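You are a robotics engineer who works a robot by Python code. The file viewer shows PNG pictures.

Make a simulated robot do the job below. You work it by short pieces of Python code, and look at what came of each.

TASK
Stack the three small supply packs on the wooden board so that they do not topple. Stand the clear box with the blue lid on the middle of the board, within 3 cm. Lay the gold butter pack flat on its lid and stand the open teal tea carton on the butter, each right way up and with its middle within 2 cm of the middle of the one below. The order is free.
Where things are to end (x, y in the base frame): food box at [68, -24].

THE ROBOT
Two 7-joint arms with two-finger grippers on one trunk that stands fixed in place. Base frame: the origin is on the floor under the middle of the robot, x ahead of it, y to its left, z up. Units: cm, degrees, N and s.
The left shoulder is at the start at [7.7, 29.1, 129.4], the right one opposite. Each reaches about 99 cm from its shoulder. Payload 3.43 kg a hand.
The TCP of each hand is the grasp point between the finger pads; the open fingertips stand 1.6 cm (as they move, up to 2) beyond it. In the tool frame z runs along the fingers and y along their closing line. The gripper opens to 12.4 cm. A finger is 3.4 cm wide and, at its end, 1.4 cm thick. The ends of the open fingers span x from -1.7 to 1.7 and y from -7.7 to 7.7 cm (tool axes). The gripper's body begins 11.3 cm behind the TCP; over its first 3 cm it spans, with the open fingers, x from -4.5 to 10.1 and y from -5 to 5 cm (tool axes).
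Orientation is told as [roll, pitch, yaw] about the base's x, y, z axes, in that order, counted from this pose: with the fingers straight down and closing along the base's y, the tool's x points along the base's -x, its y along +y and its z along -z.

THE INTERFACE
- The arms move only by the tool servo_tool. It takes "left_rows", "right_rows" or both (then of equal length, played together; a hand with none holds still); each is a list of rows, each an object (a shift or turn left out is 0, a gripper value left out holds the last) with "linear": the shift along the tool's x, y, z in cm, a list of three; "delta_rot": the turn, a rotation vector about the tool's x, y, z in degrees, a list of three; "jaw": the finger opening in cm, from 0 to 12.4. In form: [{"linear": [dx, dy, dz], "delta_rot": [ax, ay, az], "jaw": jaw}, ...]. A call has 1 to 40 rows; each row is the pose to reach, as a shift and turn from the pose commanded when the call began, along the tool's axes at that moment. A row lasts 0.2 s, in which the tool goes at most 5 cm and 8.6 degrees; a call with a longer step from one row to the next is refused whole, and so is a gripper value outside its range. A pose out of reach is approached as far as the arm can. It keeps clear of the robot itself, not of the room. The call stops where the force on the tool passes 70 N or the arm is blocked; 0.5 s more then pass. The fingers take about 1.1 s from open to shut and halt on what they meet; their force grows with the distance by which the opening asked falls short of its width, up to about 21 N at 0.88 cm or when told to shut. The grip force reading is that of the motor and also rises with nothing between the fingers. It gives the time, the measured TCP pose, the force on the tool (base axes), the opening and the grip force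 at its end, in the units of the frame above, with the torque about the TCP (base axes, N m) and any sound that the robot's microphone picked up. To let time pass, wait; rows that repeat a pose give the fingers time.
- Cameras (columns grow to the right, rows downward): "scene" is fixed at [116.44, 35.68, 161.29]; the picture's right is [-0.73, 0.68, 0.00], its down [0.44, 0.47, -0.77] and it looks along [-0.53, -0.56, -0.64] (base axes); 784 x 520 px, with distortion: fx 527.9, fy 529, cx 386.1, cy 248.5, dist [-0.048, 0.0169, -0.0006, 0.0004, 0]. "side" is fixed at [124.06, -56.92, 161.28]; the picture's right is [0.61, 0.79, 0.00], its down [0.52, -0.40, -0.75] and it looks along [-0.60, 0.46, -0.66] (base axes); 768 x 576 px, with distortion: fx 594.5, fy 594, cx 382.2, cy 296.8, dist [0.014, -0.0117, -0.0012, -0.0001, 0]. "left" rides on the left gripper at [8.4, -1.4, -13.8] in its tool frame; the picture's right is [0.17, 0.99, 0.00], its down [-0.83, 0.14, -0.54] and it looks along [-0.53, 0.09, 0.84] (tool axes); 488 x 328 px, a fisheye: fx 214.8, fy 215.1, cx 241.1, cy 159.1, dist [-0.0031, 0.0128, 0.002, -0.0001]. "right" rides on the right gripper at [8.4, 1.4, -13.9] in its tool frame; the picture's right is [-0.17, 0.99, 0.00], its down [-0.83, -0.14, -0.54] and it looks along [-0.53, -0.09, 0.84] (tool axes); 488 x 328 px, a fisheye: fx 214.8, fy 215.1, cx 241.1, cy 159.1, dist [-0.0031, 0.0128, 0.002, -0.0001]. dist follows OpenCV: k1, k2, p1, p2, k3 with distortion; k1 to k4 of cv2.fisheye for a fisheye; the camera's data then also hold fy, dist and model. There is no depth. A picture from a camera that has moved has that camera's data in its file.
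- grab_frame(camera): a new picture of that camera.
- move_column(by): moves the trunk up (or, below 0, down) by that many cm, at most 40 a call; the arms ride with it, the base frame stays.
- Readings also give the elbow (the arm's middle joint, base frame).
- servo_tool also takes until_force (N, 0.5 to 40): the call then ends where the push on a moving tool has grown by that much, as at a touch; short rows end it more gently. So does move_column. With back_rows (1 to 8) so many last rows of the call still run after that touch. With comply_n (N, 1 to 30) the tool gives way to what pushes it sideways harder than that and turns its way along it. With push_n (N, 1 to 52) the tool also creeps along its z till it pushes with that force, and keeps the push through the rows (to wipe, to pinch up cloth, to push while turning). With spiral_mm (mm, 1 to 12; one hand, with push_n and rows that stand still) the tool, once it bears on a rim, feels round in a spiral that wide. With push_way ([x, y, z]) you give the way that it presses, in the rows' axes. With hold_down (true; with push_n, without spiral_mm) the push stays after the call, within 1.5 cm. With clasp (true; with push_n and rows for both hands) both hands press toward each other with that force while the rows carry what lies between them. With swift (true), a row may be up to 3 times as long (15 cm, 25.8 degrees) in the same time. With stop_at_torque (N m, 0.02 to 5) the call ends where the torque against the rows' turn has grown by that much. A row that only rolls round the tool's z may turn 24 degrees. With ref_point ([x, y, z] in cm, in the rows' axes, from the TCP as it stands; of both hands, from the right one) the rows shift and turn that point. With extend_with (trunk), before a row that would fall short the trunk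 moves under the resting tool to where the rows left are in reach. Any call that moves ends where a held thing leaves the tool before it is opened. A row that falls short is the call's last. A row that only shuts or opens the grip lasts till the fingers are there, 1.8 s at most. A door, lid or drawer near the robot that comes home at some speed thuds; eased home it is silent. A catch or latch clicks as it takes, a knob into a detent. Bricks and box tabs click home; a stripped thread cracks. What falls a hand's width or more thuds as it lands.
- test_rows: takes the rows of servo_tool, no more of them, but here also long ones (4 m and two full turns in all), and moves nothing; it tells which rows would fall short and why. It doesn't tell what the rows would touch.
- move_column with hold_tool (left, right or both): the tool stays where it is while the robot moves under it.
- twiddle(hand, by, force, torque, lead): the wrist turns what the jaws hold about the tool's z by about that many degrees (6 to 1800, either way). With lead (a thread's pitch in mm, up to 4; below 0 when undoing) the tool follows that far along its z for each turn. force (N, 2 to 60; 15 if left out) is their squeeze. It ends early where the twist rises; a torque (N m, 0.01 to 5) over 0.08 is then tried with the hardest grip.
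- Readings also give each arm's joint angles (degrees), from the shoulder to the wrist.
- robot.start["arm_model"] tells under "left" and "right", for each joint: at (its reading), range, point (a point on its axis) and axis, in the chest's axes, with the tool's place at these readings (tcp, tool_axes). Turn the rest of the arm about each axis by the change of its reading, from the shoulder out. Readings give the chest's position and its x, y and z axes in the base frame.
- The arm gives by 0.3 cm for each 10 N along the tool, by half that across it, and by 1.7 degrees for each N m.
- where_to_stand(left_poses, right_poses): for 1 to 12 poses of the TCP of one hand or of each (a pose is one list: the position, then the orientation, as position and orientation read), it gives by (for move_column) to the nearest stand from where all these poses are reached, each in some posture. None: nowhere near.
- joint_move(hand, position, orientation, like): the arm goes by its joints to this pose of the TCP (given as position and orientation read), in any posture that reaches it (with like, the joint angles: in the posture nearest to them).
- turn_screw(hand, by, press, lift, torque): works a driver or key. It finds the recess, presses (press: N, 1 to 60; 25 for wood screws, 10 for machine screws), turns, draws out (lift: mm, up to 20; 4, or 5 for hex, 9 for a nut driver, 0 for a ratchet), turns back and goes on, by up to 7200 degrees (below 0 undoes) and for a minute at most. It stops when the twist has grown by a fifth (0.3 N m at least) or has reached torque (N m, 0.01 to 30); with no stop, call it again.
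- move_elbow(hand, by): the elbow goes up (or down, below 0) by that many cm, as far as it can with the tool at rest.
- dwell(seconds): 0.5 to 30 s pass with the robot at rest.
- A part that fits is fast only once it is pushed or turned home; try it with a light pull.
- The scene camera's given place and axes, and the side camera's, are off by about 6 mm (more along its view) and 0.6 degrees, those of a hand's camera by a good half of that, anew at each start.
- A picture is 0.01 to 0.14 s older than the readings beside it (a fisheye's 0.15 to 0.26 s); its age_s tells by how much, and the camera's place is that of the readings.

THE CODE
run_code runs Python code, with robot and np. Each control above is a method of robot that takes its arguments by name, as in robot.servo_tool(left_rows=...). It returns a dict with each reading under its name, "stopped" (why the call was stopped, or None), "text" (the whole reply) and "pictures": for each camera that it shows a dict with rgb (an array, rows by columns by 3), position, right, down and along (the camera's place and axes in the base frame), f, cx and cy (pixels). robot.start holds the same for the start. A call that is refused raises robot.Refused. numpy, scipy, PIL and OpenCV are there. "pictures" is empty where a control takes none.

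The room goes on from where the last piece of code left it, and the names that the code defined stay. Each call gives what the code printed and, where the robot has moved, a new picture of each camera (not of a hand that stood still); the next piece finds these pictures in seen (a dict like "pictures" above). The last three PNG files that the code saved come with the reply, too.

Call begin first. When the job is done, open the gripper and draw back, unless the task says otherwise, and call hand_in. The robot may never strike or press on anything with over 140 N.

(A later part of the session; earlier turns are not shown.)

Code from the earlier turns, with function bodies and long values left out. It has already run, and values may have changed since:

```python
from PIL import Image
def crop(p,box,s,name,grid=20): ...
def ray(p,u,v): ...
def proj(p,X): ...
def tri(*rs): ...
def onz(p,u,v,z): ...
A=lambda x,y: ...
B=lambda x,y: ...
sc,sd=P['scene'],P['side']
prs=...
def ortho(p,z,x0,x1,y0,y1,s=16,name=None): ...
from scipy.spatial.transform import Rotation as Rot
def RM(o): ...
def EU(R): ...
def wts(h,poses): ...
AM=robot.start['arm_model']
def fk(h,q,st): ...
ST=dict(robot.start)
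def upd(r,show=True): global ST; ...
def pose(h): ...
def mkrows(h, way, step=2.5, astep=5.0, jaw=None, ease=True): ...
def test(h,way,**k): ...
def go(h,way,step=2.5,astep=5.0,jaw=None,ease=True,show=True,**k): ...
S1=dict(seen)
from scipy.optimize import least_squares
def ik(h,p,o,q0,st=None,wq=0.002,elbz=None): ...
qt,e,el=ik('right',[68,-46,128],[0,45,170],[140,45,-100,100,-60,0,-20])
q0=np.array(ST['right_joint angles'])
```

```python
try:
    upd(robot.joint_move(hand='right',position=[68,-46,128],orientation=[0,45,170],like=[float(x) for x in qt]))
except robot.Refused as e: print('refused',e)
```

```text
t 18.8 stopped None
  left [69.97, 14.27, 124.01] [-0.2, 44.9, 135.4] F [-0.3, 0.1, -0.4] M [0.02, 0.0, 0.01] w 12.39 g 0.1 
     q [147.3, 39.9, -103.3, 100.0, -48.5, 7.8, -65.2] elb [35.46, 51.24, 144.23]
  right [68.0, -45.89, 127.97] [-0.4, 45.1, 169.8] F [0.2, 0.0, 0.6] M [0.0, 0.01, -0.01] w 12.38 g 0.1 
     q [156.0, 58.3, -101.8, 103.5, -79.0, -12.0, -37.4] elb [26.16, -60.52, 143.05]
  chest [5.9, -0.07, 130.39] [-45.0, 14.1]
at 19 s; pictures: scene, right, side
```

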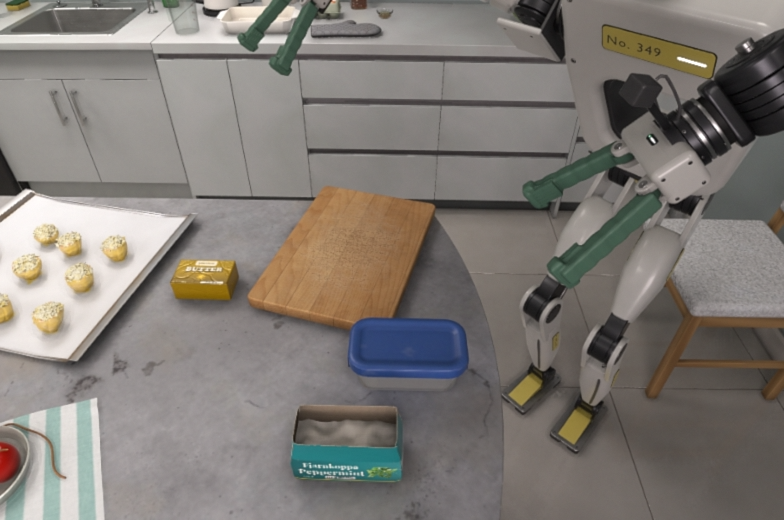

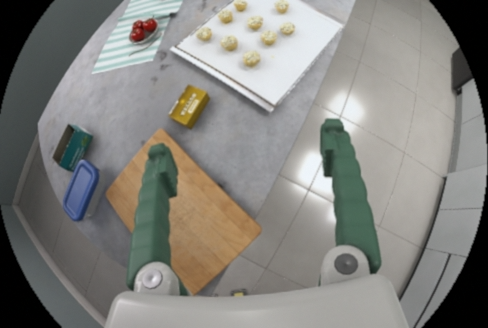

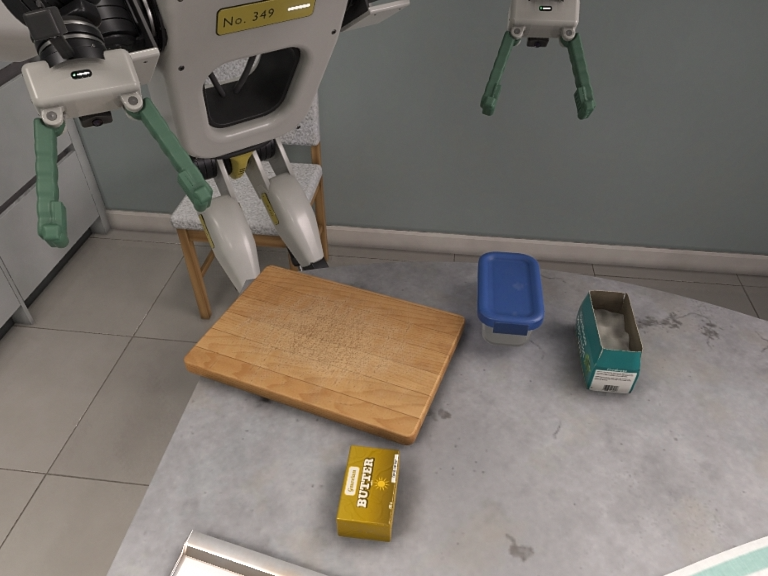

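```python
S2=dict(seen)
CH={0:(ST['chest position'],ST['chest axes'])}
upd(robot.move_column(by=-8)); CH[-8]=(ST['chest position'],ST['chest axes']); print(ST['chest axes'])
upd(robot.move_column(by=-10,hold_tool='both')); CH[-18]=(ST['chest position'],ST['chest axes']); print(ST['chest axes'])
```

```text
t 20.4 stopped None
  left [69.8, 14.04, 115.99] [-0.5, 45.3, 135.2] F [-0.9, 0.6, -0.5] M [-0.05, -0.04, 0.0] w 12.39 g 0.0 
     q [130.6, 39.8, -69.3, 100.2, -71.3, -2.8, -72.3] elb [40.33, 51.39, 126.98]
  right [67.9, -45.96, 120.14] [0.1, 44.9, 170.3] F [-0.9, -0.9, -0.1] M [-0.03, -0.04, -0.04] w 12.38 g 0.0 
     q [156.2, 59.7, -94.1, 105.5, -83.7, -13.6, -36.9] elb [27.62, -60.88, 133.54]
  chest [7.21, -0.08, 122.63] [-37.0, 22.1]
[[0.8447, 0.0, -0.5352], [0.0, 1.0, 0.0], [0.5352, 0.0, 0.8447]]
t 21.8 stopped None
  left [69.89, 13.99, 116.04] [-0.5, 45.3, 135.2] F [-0.7, 0.5, 0.0] M [-0.01, 0.0, 0.03] w 12.39 g 0.1 
     q [137.0, 38.5, -67.6, 98.4, -75.2, 0.1, -70.8] elb [40.66, 51.11, 125.44]
  right [68.04, -45.97, 120.02] [0.1, 44.9, 170.2] F [0.4, 0.2, 0.3] M [0.01, 0.05, -0.02] w 12.38 g 0.2 
     q [168.3, 57.6, -101.2, 103.2, -83.7, -8.0, -37.1] elb [26.73, -59.68, 132.98]
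  chest [8.15, -0.04, 118.44] [-32.5, 26.6]
   ['right hand out of reach, approached as far as the arm can: row 1']
[[0.8238, 0.0, -0.5669], [0.0, 1.0, 0.0], [0.5669, 0.0, 0.8238]]
at 22 s; pictures: scene, right, left, side
```

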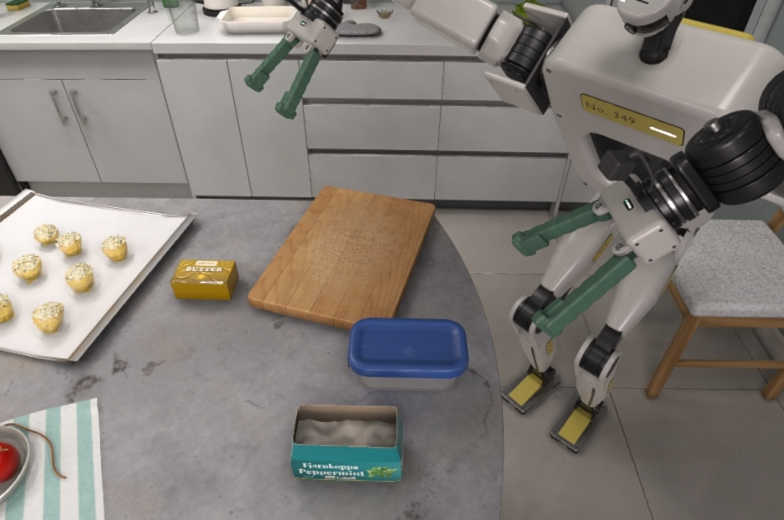

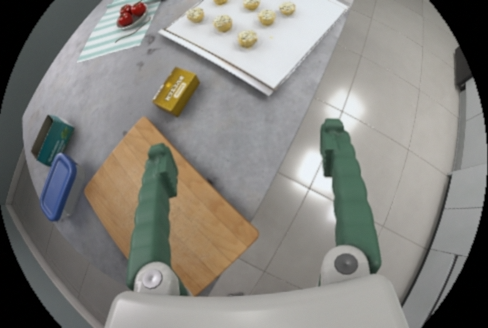

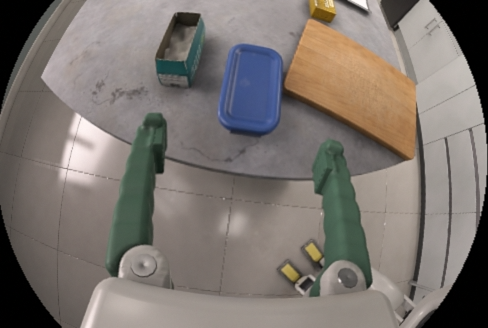

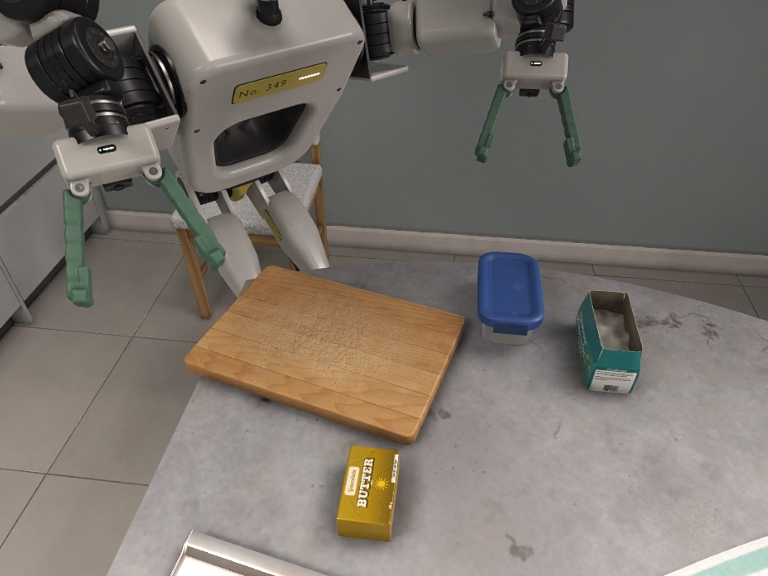

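```python
S3=dict(seen)
def chest(d):
    x=np.polyval(np.polyfit([0,-8,-12.5],[5.9,7.21,8.15],2),d); z=np.polyval(np.polyfit([0,-8,-12.5],[130.39,122.63,118.44],1),d)
    a=np.radians(np.interp(-d,[0,8,12.5,30,45],[27.5,32.4,34.5,42,48]))
    return {'chest position':[x,0,z],'chest axes':[[np.cos(a),0,-np.sin(a)],[0,1,0],[np.sin(a),0,np.cos(a)]]}
print(chest(-30))
rng=np.random.default_rng(0)
def allik(h,p,o,st,n=25):
    rg=np.array(AM[h]['range']); out=[]
    for i in range(n):
        q,e,el=ik(h,np.array(p,float),o,rng.uniform(rg[:,0],rg[:,1]),st)
        if e<0.3: out.append((q,e,el))
    out.sort(key=lambda t:t[2][2])
    for t in out: print('  ',*t)
print('butter'); allik('right',[92.7,-35,98.5],[0,50,135],chest(-30))
print('tea'); allik('left',[95,6.5,98.5],[0,52,135],chest(-30))
```

```text
{'chest position': [np.float64(13.195833333333345), 0, np.float64(101.63490644490626)], 'chest axes': [[np.float64(0.7431448254773942), 0, np.float64(-0.6691306063588582)], [0, 1, 0], [np.float64(0.6691306063588582), 0, np.float64(0.7431448254773942)]]}
butter
   [ 120.4   11.7  -34.    62.2   -9.4 -103.2 -118.6] 0.0 [ 52.5 -35.2  95.3]
   [ 120.6   11.3  -31.7   61.5  -17.1 -103.2 -112.6] 0.0 [ 52.5 -35.   95.4]
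   [ 120.9   10.9  -29.8   60.6  -23.9 -103.2 -107.3] 0.0 [ 52.6 -34.8  95.7]
   [ 122.7   11.5  -47.1   58.8   33.4 -103.3 -151.8] 0.0 [ 52.7 -34.5  96.3]
   [127.5   3.7 -51.4  42.   72.7 -99.3 172. ] 0.0 [ 53.3 -29.1  99.3]
   [127.5   3.7 -51.4  42.   72.7 -99.3 172. ] 0.01 [ 53.3 -29.1  99.3]
   [127.5   3.7 -51.4  42.   72.7 -99.3 172. ] 0.0 [ 53.3 -29.1  99.3]
   [135.  -18.2  24.   31.   84.  -26.8 133.6] 0.0 [ 51.4 -18.3 105.2]
   [ 153.7    5.  -102.    31.   -84.   -26.8  -25.2] 0.0 [ 50.8 -29.4 113.9]
   [ 154.7    4.6 -106.6   32.   -83.3  -22.6  -23.5] 0.0 [ 50.7 -29.1 114.3]
   [ 164.3   -1.3 -147.    44.8  -68.7   12.3   -3.5] 0.0 [ 48.6 -26.5 118.6]
tea
   [119.9 -20.2  30.2  54.3 -15.9 -88.7 150.7] 0.0 [51.1 17.3 95.3]
   [119.8 -20.9  29.7  55.   -9.2 -89.  144.8] 0.0 [51.  16.8 95.3]
   [121.  -22.5  28.1  54.7  12.6 -88.8 125.7] 0.0 [50.7 15.8 96.2]
   [122.5 -23.   28.1  53.   24.4 -88.  115.1] 0.0 [50.7 15.4 97.2]
   [ 137.3    5.5  -38.7   29.   -70.3  -19.8 -125.5] 0.0 [ 52.8  30.8 106.4]
   [141.9 -23.   61.2  32.3  67.3 -60.7  63.8] 0.01 [ 50.4  16.6 108.1]
   [141.9 -23.   61.   32.3  67.3 -60.8  63.9] 0.01 [ 50.4  16.6 108.1]
   [ 144.4   10.7  -74.7   38.5  -60.3    7.7 -103.6] 0.0 [ 52.   33.2 109.4]
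   [150.4  13.  -95.9  45.9 -47.3  19.8 -87.6] 0.01 [ 51.1  34.7 112. ]
   [ 154.8   13.3 -109.7   50.1  -36.2   25.4  -76.1] 0.0 [ 50.3  35.  114.1]
   [161.  -12.4 147.   38.3  60.5   7.4  17.4] 0.0 [ 49.2  22.6 116.4]
   [ 165.3    7.3 -147.    55.2    2.    31.5  -41.5] 0.0 [ 48.3  32.3 119.1]
at 22 s; pictures: none, as the robot has not moved
```

```python
r=test('right',[([80,-32,115],[0,50,142])])
if 'every row' in r['text']:
    go('right',[([80,-32,115],[0,50,142])])
    upd(robot.move_column(by=-10,hold_tool='both')); print(ST['chest axes'])
```

```text
11 rows: every row is in reach
t 24.4 stopped None
  left [69.92, 13.99, 115.99] [-0.3, 45.1, 135.3] F [0.1, 0.6, -0.5] M [-0.04, 0.0, 0.0] w 12.39 g 0.1 
     q [136.9, 38.5, -67.6, 98.3, -75.2, 0.1, -70.8] elb [40.68, 50.7, 125.2]
  right [79.97, -32.0, 114.97] [-0.3, 50.1, 141.4] F [0.5, -0.1, -0.1] M [-0.04, -0.01, 0.03] w 12.38 g 0.1 
     q [161.0, 15.0, -120.7, 76.0, -82.4, -11.3, 2.4] elb [41.32, -36.53, 138.59]
  chest [8.14, -0.04, 118.6] [-32.5, 26.6]
   ["right joints allow a turn about the tool's z of: [170.0, -180.0]"]
t 25.9 stopped None
  left [69.85, 13.97, 116.02] [-0.3, 45.3, 135.3] F [-0.3, -0.8, 0.4] M [0.02, 0.01, 0.0] w 12.39 g 0.0 
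     q [144.1, 36.7, -65.3, 95.2, -80.0, 3.4, -70.0] elb [41.44, 49.47, 123.19]
  right [80.09, -32.14, 115.18] [-0.3, 50.1, 141.5] F [0.7, -0.5, 0.1] M [0.01, 0.0, -0.01] w 12.38 g 0.1 
     q [168.4, 14.1, -121.3, 74.1, -83.7, -6.7, -0.7] elb [40.2, -35.83, 135.93]
  chest [9.19, 0.02, 113.4] [-27.1, 32.0]
   ['right hand out of reach, approached as far as the arm can: row 1']
[[0.7996, 0.0, -0.6005], [0.0, 1.0, 0.0], [0.6005, 0.0, 0.7996]]
at 26 s; pictures: scene, right, side
```

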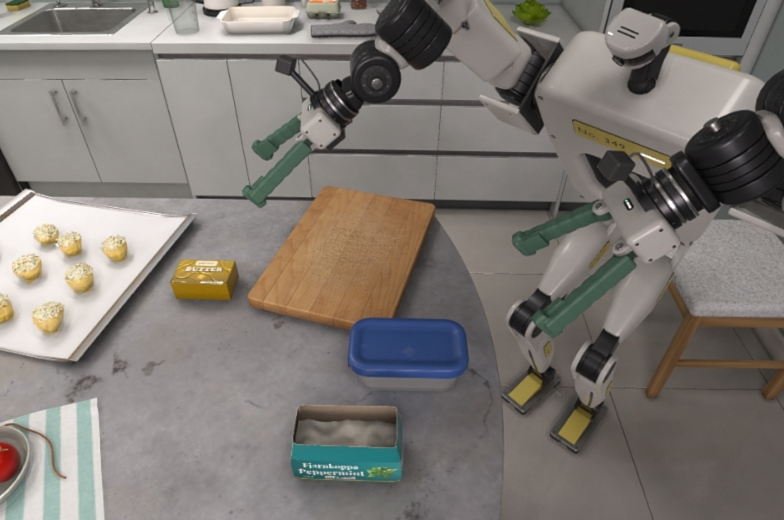

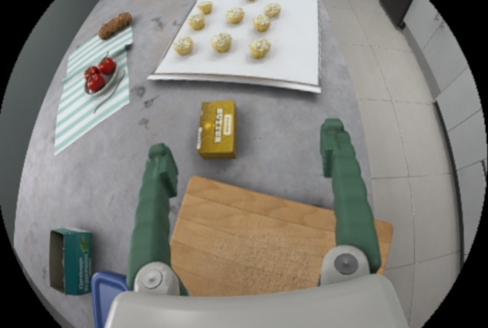

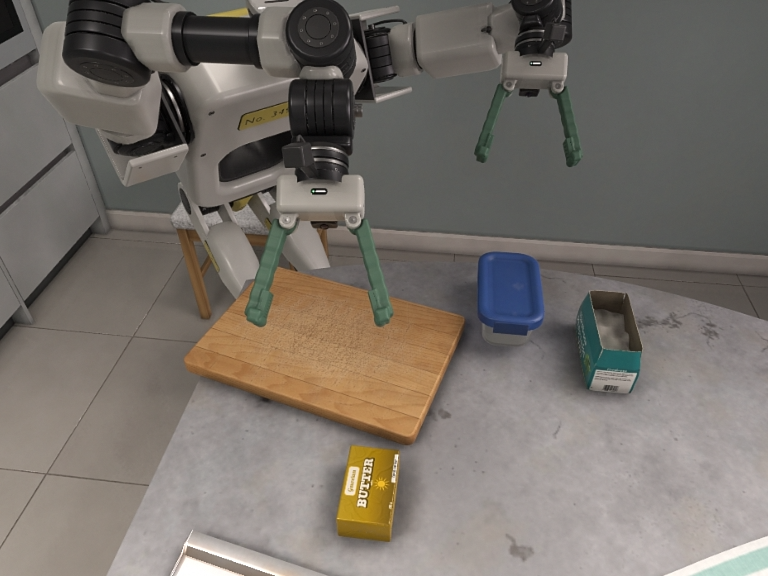

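```python
S4=dict(seen)
w=[([86,-28.3,107],[0,50,136])]
r=test('right',w)
if 'every row' in r['text']:
    go('right',w)
S5={'right':robot.grab_frame(camera='right')['pictures']['right']}
crop(S4['right'],(170,80,290,200),8,'a.png',10)
crop(S5['right'],(170,70,320,220),7,'b.png',10)
crop(S1['right'],(150,60,270,180),8,'c.png',10)
```

```text
8 rows: every row is in reach
t 27.9 stopped None
  left [69.9, 14.2, 116.01] [-0.3, 45.1, 135.3] F [0.5, 0.6, 0.1] M [0.01, -0.02, -0.02] w 12.39 g 0.0 
     q [144.1, 36.7, -65.4, 95.2, -80.1, 3.3, -70.0] elb [41.44, 49.47, 123.19]
  right [85.91, -28.21, 106.82] [0.2, 49.9, 136.4] F [-0.2, -0.2, -0.3] M [0.0, -0.01, -0.01] w 12.38 g 0.0 
     q [155.4, 0.8, -125.4, 51.5, -81.0, -6.5, -1.3] elb [45.69, -26.9, 128.79]
  chest [9.24, 0.04, 113.39] [-27.1, 32.0]
   ["right joints allow a turn about the tool's z of: [170.0, -70.0]"]
at 28 s; pictures: scene, right, side, a.png, b.png, c.png
```

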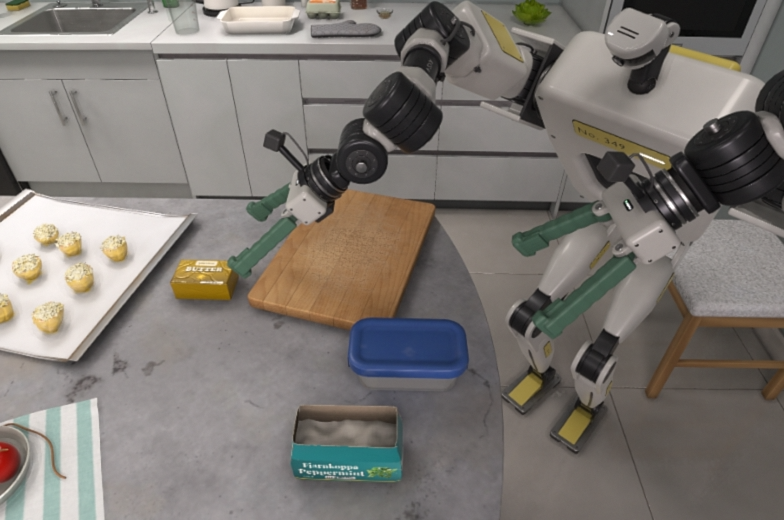

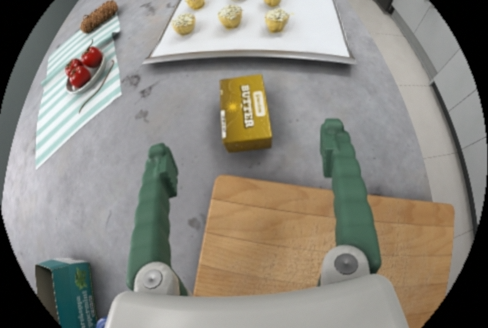

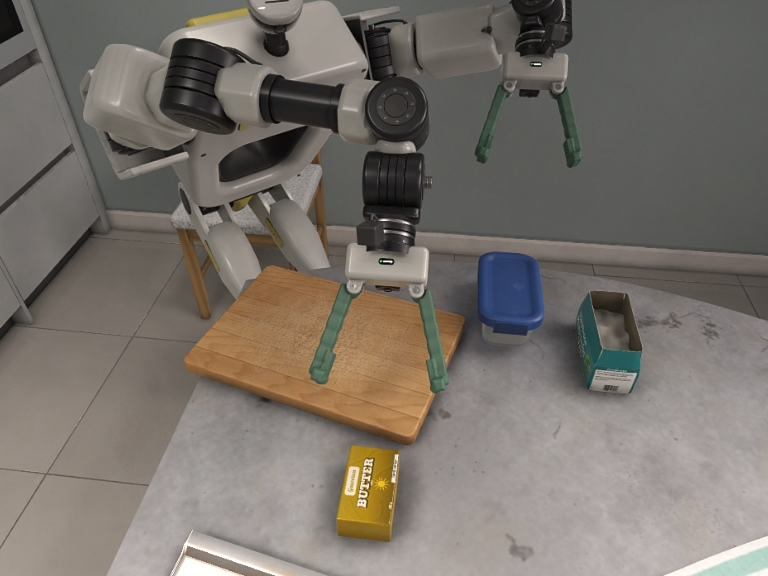

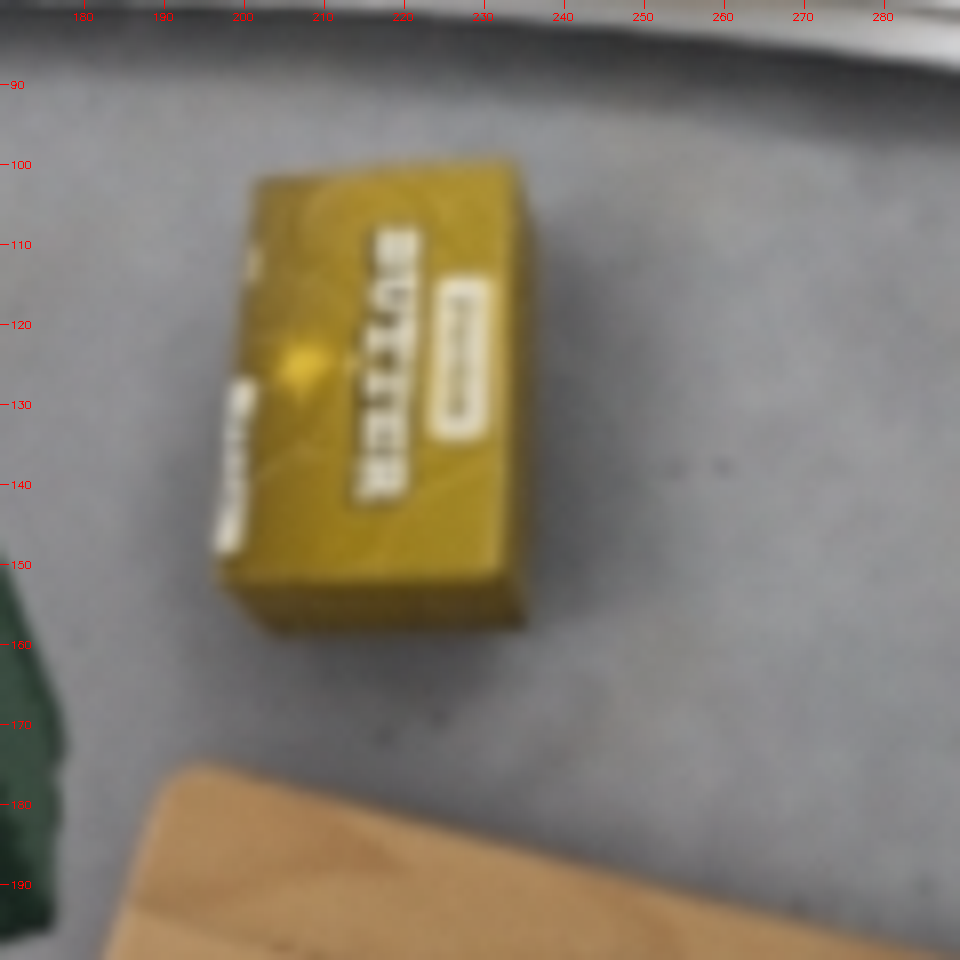

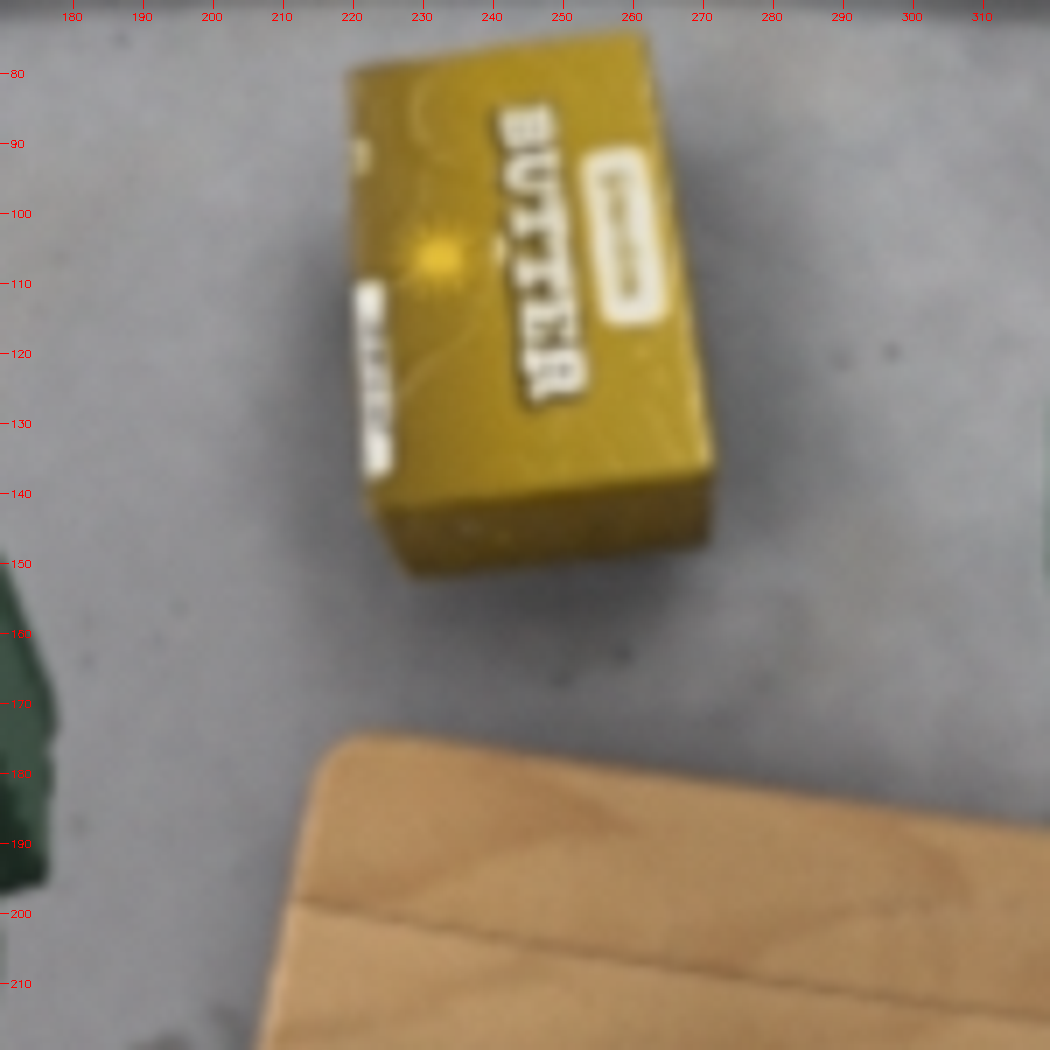

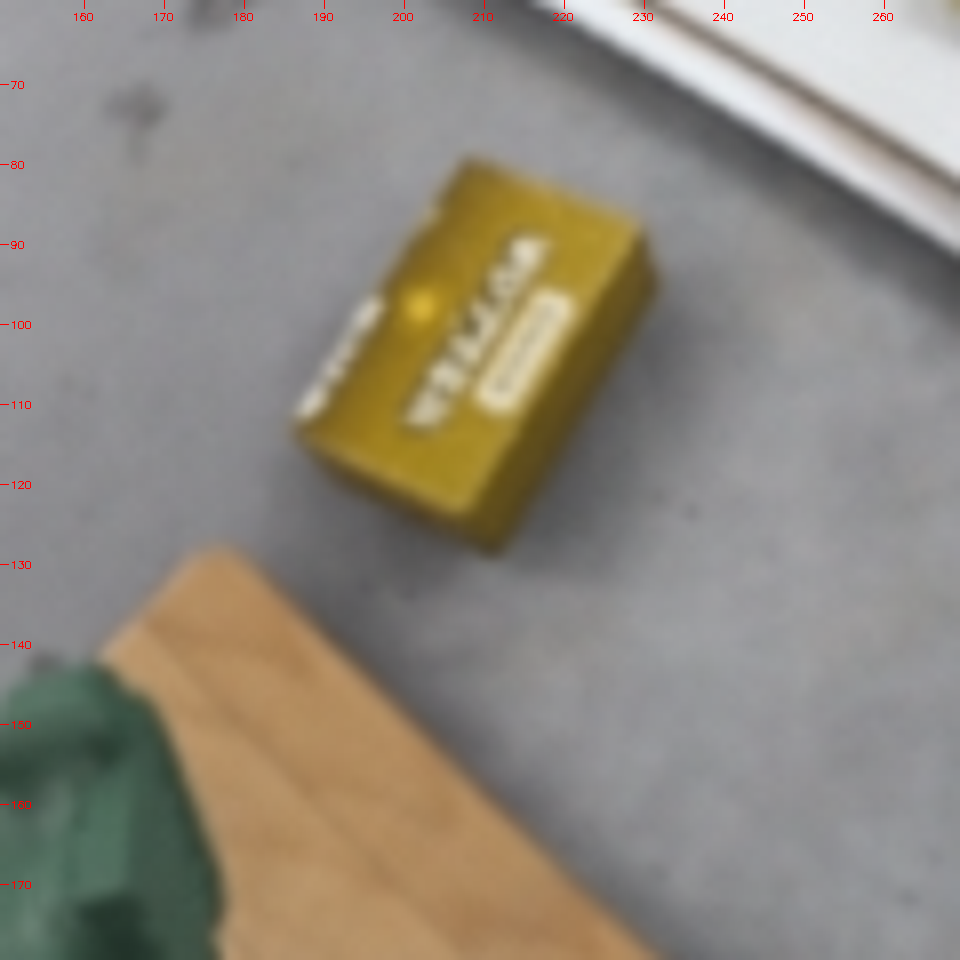

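```python
def C(x0,y0,s): return lambda x,y:(x0+(x+.5)/s-.5,y0+(y+.5)/s-.5)
c4,c5,c1=C(170,80,8),C(170,70,7),C(150,60,8)
obs={'but1':[(518,160),(645,32),(642,226)],'but2':[(500,573),(714,467),(467,513)],'but3':[(214,580),(365,508),(292,434)],'but4':[(255,178),(346,70),(468,152)],'sun':[(303,366),(438,259),(421,306)],'but2b':[(528,629),(709,545),(497,558)]}
for k,(a,b,c) in obs.items():
    rs=[ray(S4['right'],*c4(*a)),ray(S5['right'],*c5(*b)),ray(S1['right'],*c1(*c))]
    print(k,tri(*rs))
    if k in prs: print('    +fixed',tri(*rs,ray(sc,*A(*prs[k][0])),ray(sd,*B(*prs[k][1]))))
for z in (99,99.5,100):
    pts=np.array([onz(S5['right'],*c5(*obs[k][1]),z) for k in ('but1','but2','but3','but4')]); print(z,pts.mean(0).round(2),np.linalg.norm(pts[0]-pts[1]).round(2),np.linalg.norm(pts[1]-pts[2]).round(2),np.degrees(np.arctan2(*((pts[0]-pts[1]+pts[3]-pts[2])[[1,0]]))))
```

```text
but1 (array([ 94.32, -40.73,  98.03]), [0.06, 0.22, 0.21])
    +fixed (array([ 94.14, -40.6 ,  98.97]), [0.34, 0.63, 0.19, 1.11, 0.39])
but2 (array([ 87.42, -33.74,  98.05]), [0.03, 0.21, 0.24])
    +fixed (array([ 87.27, -33.76,  99.16]), [0.31, 0.54, 0.28, 0.84, 0.25])
but3 (array([ 91.9 , -29.42,  97.76]), [0.04, 0.15, 0.11])
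    +fixed (array([ 91.46, -29.49,  99.15]), [0.21, 0.43, 0.35, 0.7, 0.38])
but4 (array([ 99.  , -36.51,  97.76]), [0.02, 0.22, 0.24])
    +fixed (array([ 98.37, -36.33,  99.07]), [0.29, 0.57, 0.31, 0.85, 0.47])
sun (array([ 94.13, -34.02,  98.06]), [0.03, 0.21, 0.24])
but2b (array([ 87.42, -33.66,  94.38]), [0.05, 0.25, 0.29])
99 [ 92.4  -34.59  99.  ] 9.36 5.94 -45.32401736075835
99.5 [ 92.16 -34.4   99.5 ] 9.16 5.81 -45.32401736075833
100 [ 91.92 -34.2  100.  ] 8.96 5.68 -45.32401736075831
at 28 s; pictures: none, as the robot has not moved
```

```python
upd(robot.move_column(by=-8,hold_tool='both')); print(ST['chest axes'])
r=test('right',[([92.6,-34.8,103],[0,50,135]),([92.6,-34.8,97],[0,50,135])])
```

```text
t 29.8 stopped None
  left [69.89, 14.23, 116.04] [-0.3, 45.1, 135.3] F [-0.7, 1.0, -0.1] M [0.02, -0.01, 0.0] w 12.39 g 0.1 
     q [159.4, 34.2, -67.9, 88.6, -83.7, 11.0, -69.6] elb [41.9, 48.25, 120.65]
  right [86.06, -28.22, 106.98] [0.0, 49.8, 136.4] F [0.3, -0.6, -0.1] M [-0.02, 0.01, -0.01] w 12.38 g 0.1 
     q [167.4, -0.3, -127.6, 50.6, -83.6, 1.0, -5.2] elb [45.0, -26.02, 125.23]
  chest [11.48, 0.07, 105.33] [-19.1, 40.0]
[[0.7562, 0.0, -0.6544], [0.0, 1.0, 0.0], [0.6544, 0.0, 0.7562]]
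14 rows: right hand would fall short: row 7 (row 7: the arm would meet the robot's body; short by 1.2 cm and 0.0 degrees; another posture of the arm reaches the last pose; with extend_with the robot looks for a place from which the rows are in reach)
at 30 s; pictures: scene, side
```

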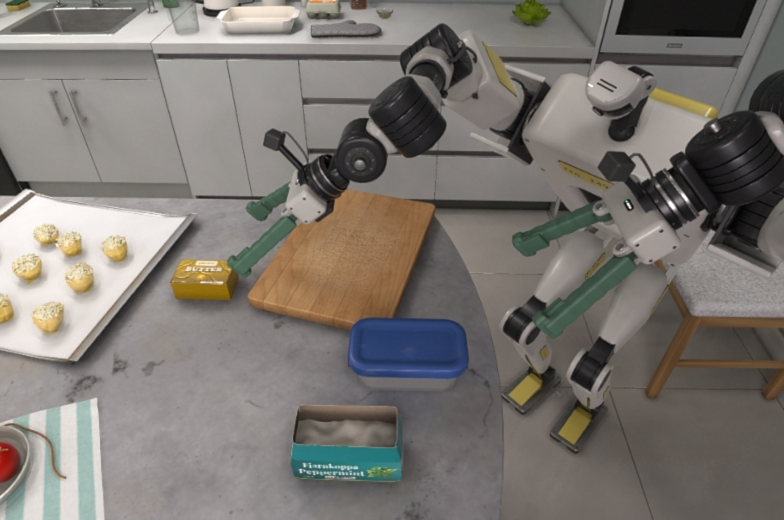

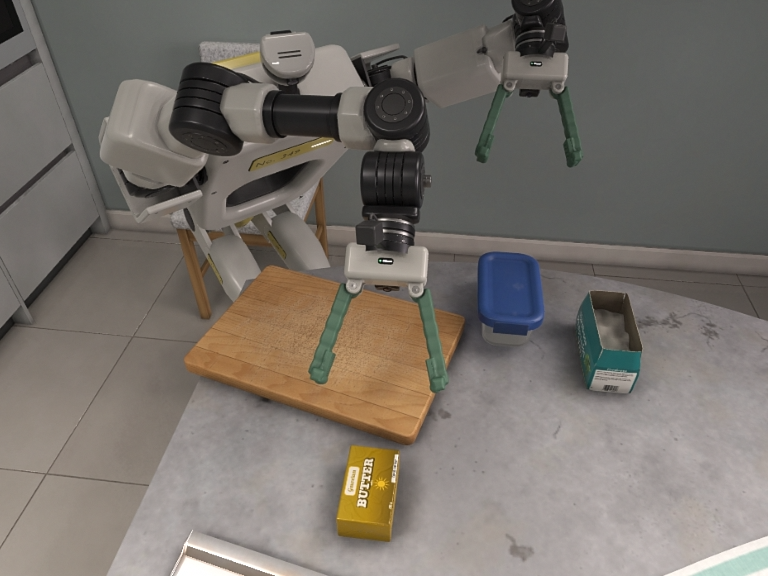

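```python
go('right',[([89.8,-32,104],[0,50,135])],step=1.5,show=False)
upd(robot.move_column(by=-5,hold_tool='right')); print(ST['chest axes'])
r=test('right',[([92.6,-34.8,102],[0,50,135]),([92.6,-34.8,97],[0,50,135])])
```

```text
t 33.2 stopped None
  left [69.77, 14.12, 111.05] [-0.4, 45.2, 135.2] F [-0.6, -0.3, -1.2] M [-0.02, 0.02, -0.03] w 12.39 g 0.2 
     q [164.1, 35.1, -68.5, 91.2, -83.7, 12.5, -67.0] elb [42.72, 48.57, 115.99]
  right [89.73, -32.13, 103.99] [0.1, 50.1, 134.7] F [-0.3, 0.2, -0.1] M [0.0, -0.01, 0.01] w 12.38 g 0.0 
     q [168.5, -2.6, -132.9, 36.6, -81.9, 5.8, -14.8] elb [47.47, -25.11, 118.46]
  chest [13.04, 0.12, 99.64] [-14.1, 45.0]
[[0.7244, 0.0, -0.6894], [0.0, 1.0, 0.0], [0.6894, 0.0, 0.7244]]
4 rows: right hand would fall short: row 1, 2 (row 1: the arm would meet the robot's body; short by 1.1 cm and 0.0 degrees; another posture of the arm reaches the last pose; with extend_with the robot looks for a place from which the rows are in reach)
at 33 s; pictures: scene, right, left, side
```

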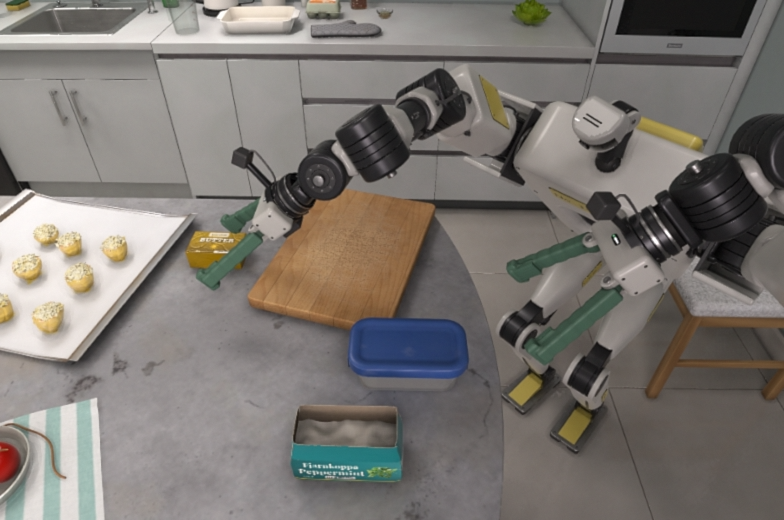

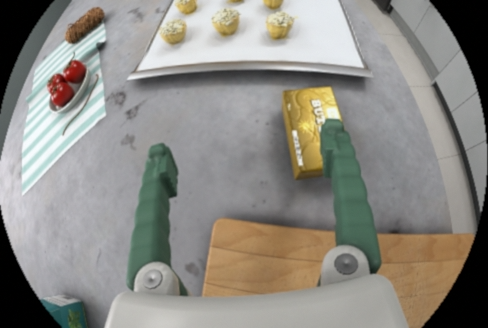

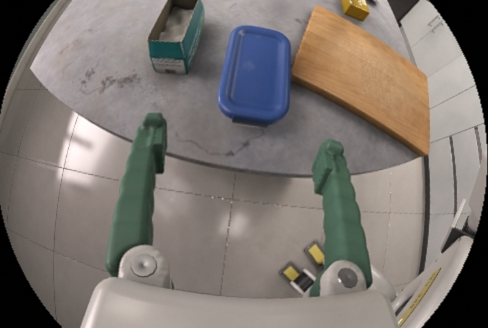

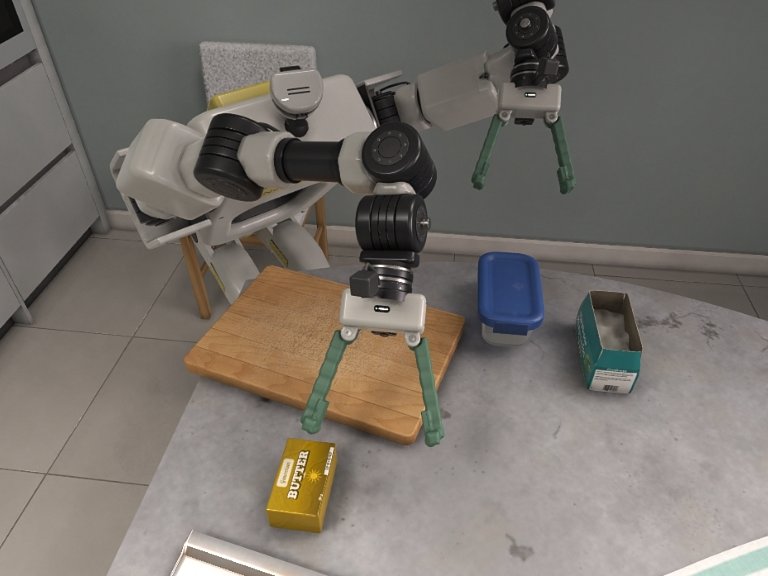

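```python
S6=dict(seen)
upd(robot.dwell(seconds=1.5))
S7={c:robot.grab_frame(camera=c)['pictures'][c] for c in ('scene','side','right')}
crop(S7['scene'],(160,205,280,300),8,'a.png',10)
crop(S7['side'],(245,420,365,545),8,'b.png',10)
crop(S7['right'],(250,65,380,195),8,'c.png',10)
```

```text
t 34.7 stopped None
  left [69.87, 14.08, 111.01] [-0.3, 45.0, 135.2] F [0.1, -0.7, 0.2] M [-0.02, 0.02, -0.02] w 12.39 g 0.1 
     q [164.0, 35.1, -68.5, 91.2, -83.7, 12.5, -67.0] elb [42.62, 48.81, 116.05]
  right [89.66, -32.02, 103.95] [0.1, 50.1, 134.7] F [0.6, -0.1, -0.6] M [0.05, -0.03, -0.01] w 12.38 g 0.1 
     q [168.5, -2.6, -132.9, 36.6, -81.9, 5.8, -14.8] elb [47.47, -25.11, 118.46]
  chest [13.06, 0.12, 99.63] [-14.1, 45.0]
at 35 s; pictures: scene, side, a.png, b.png, c.png
```

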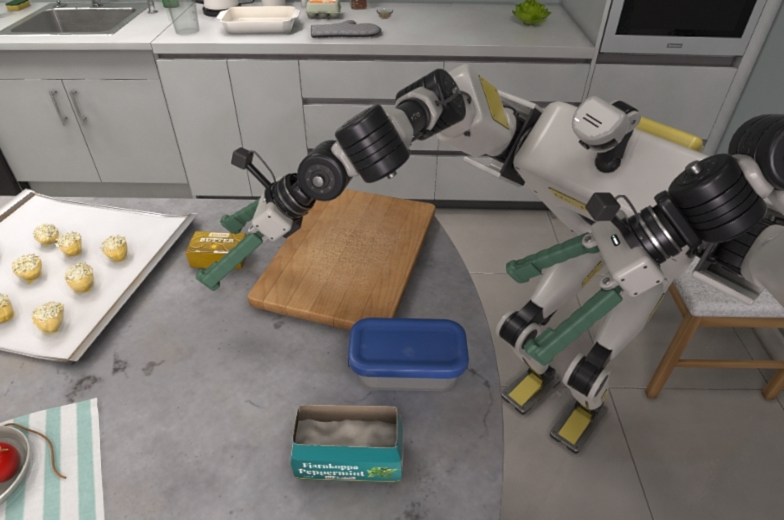

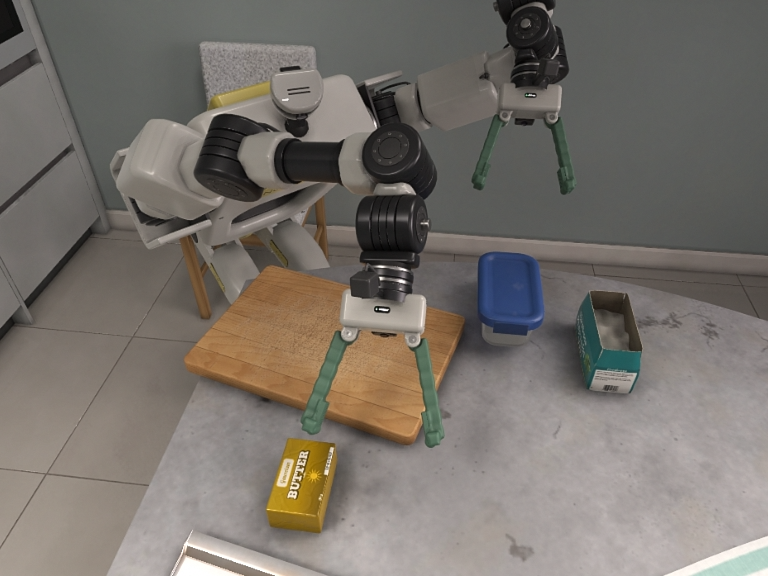

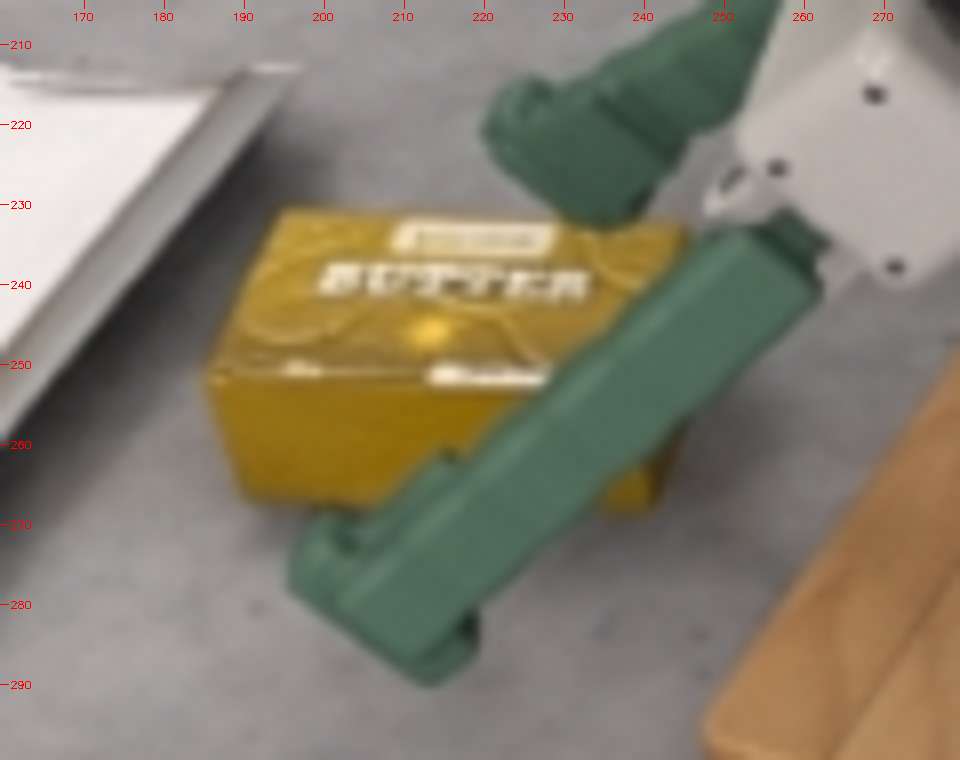

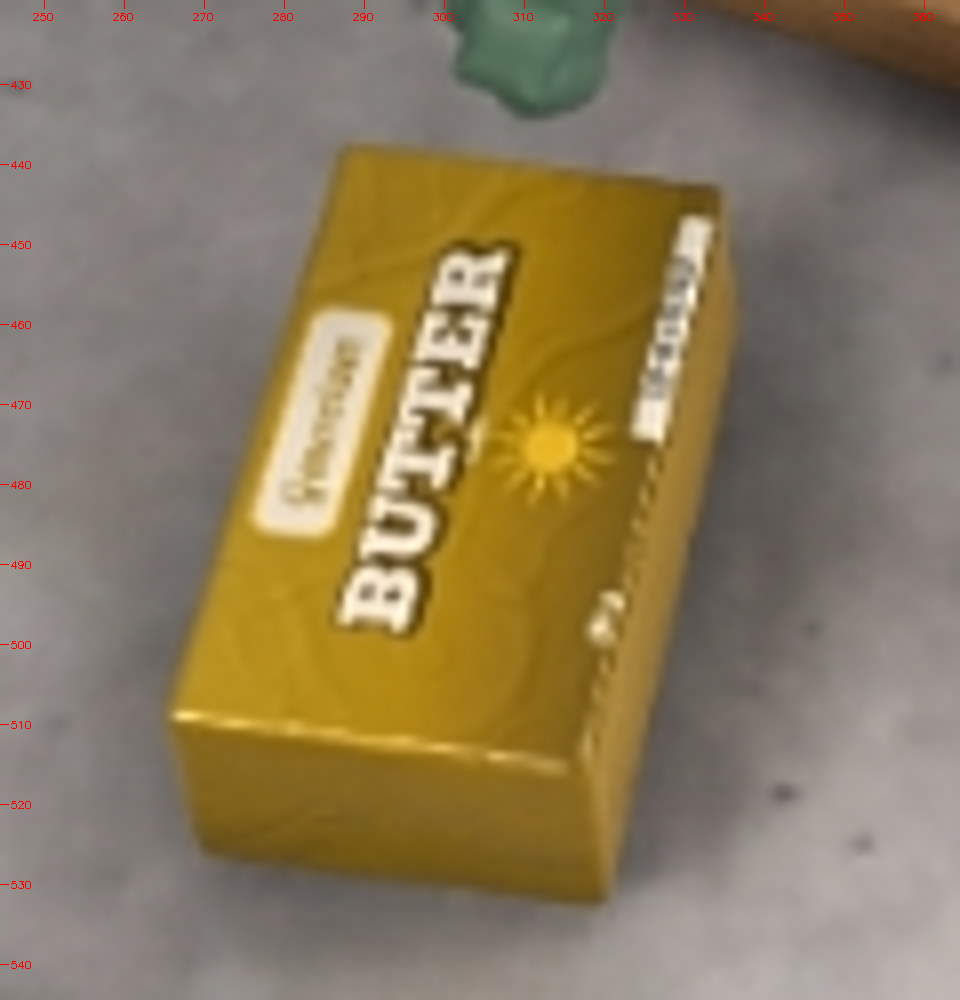

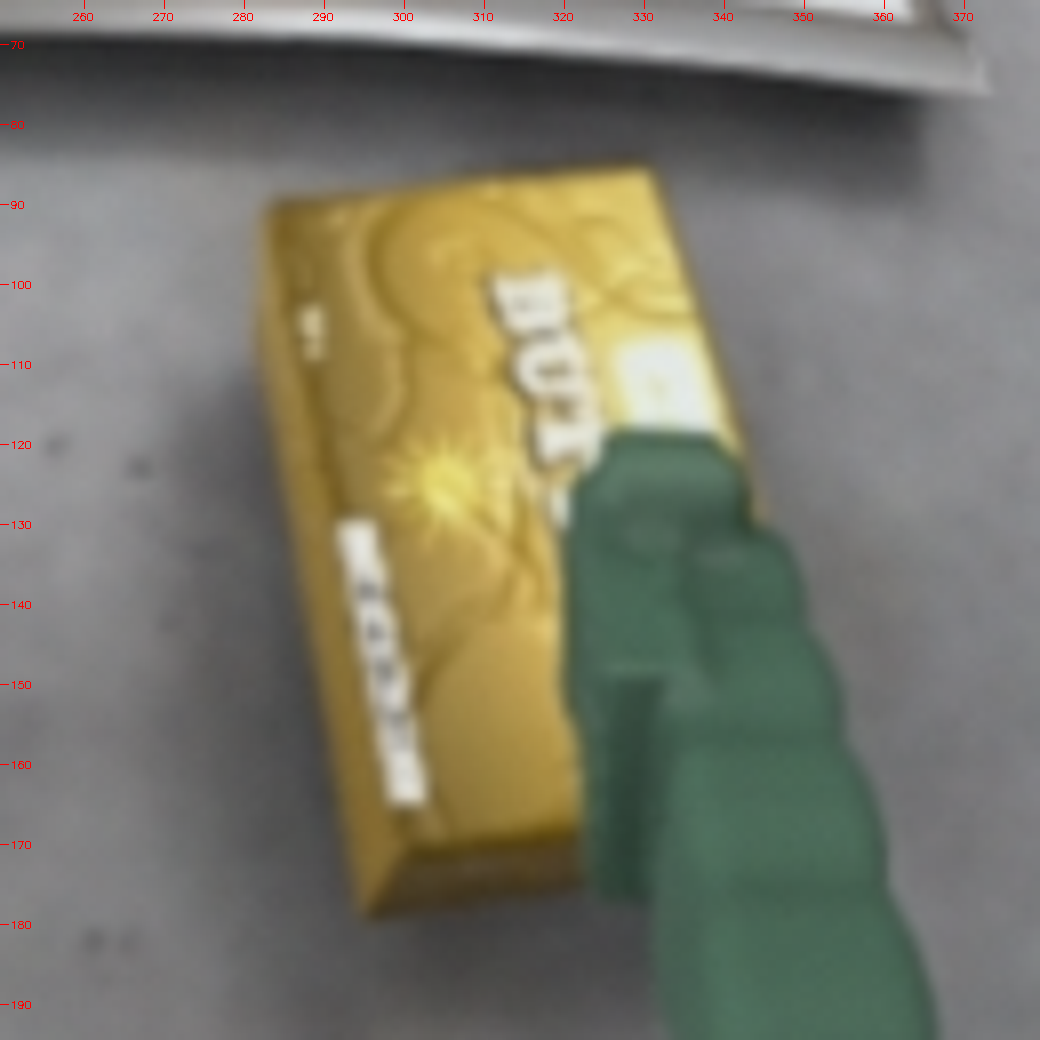

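```python
ca,cb,cc=C(160,205,8),C(245,420,8),C(250,65,8)
ob2={'but1':[(283,208),(168,715),(652,166)],'but4':[(203,378),(582,770),(265,203)],'sun':[(428,331),(551,446),(444,486)],'but3':[None,(722,186),(408,848)],'but2':[(690,220),(342,145),None],'but4b':[(245,502),(608,905),None],'but3b':[(655,512),None,(362,920)]}
for k,v in ob2.items():
    rs=[ray(S7[c],*f(*p)) for c,f,p in zip(('scene','side','right'),(ca,cb,cc),v) if p]
    print(k,tri(*rs), tri(*rs[:2]) if len(rs)==3 else '')
for z in (98,98.5,99,99.5):
    pts=np.array([onz(S7['right'],*cc(*ob2[k][2]),z) for k in ('but1','but4','but3')]); print(z,((pts[0]+pts[2])/2).round(2),np.linalg.norm(pts[0]-pts[1]).round(2),np.linalg.norm(pts[1]-pts[2]).round(2),np.degrees(np.arctan2(*((pts[1]-pts[2])[[1,0]]))))
pts=np.array([onz(S7['side'],*cb(*ob2[k][1]),100.05) for k in ('but1','but2','but3','but4')]); print(pts.round(2),pts.mean(0).round(2),np.degrees(np.arctan2(*((pts[0]-pts[1]+pts[3]-pts[2])[[1,0]]))))
```

```text
but1 (array([ 88.61, -46.12,  99.58]), [0.72, 0.09, 0.69]) (array([ 89.14, -46.16, 100.26]), [0.09, 0.09])
but4 (array([ 92.83, -42.01,  99.4 ]), [0.67, 0.15, 0.62]) (array([ 93.29, -42.02, 100.03]), [0.16, 0.16])
sun (array([ 88.38, -39.57,  99.75]), [0.66, 0.05, 0.66]) (array([ 88.86, -39.69, 100.27]), [0.12, 0.12])
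but3 (array([ 85.76, -34.94,  99.26]), [0.18, 0.18]) 
but2 (array([ 82.25, -39.32, 100.07]), [0.05, 0.05]) 
but4b (array([ 93.3 , -41.94,  96.28]), [0.11, 0.11]) 
but3b (array([ 86.09, -35.04,  95.99]), [0.49, 0.49]) 
98 [ 86.99 -41.12  98.  ] 6.21 9.96 -44.90150369323274
98.5 [ 86.94 -40.85  98.5 ] 6.06 9.73 -44.90150369323274
99 [ 86.9  -40.57  99.  ] 5.92 9.49 -44.90150369323271
99.5 [ 86.85 -40.29  99.5 ] 5.77 9.26 -44.90150369323271
[[ 88.91 -46.12 100.05]
 [ 82.18 -39.31 100.05]
 [ 86.39 -35.11 100.05]
 [ 93.12 -42.02 100.05]] [ 87.65 -40.64 100.05] -45.545786084541035
at 35 s; pictures: none, as the robot has not moved
```

```python
for pi in (40,45,50):
    test('right',[([85.5,-35.5,105],[0,pi,135]),([85.2,-39.1,104.5],[0,pi,135]),([86.95,-40.8,101],[0,pi,135]),([86.95,-40.8,97],[0,pi,135])])
```

```text
12 rows: right hand would fall short: row 3, 4, 5, 6, 7, 8, 9 (row 3: joint 1, 5 at its end (1 is at the shoulder); short by 1.3 cm and 2.0 degrees; another posture of the arm reaches the last pose; with extend_with the robot looks for a place from which the rows are in reach)
12 rows: right hand would fall short: row 3, 4, 5, 6, 7, 8, 9, 10 (row 3: joint 1, 5 at its end (1 is at the shoulder); short by 1.5 cm and 1.0 degrees; another posture of the arm reaches the last pose; with extend_with the robot looks for a place from which the rows are in reach)
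12 rows: right hand would fall short: row 3, 4, 5, 6, 7, 8, 9, 10 (row 3: joint 1, 5 at its end (1 is at the shoulder); short by 1.6 cm and 0.0 degrees; another posture of the arm reaches the last pose; with extend_with the robot looks for a place from which the rows are in reach)
at 35 s; pictures: scene, side
```

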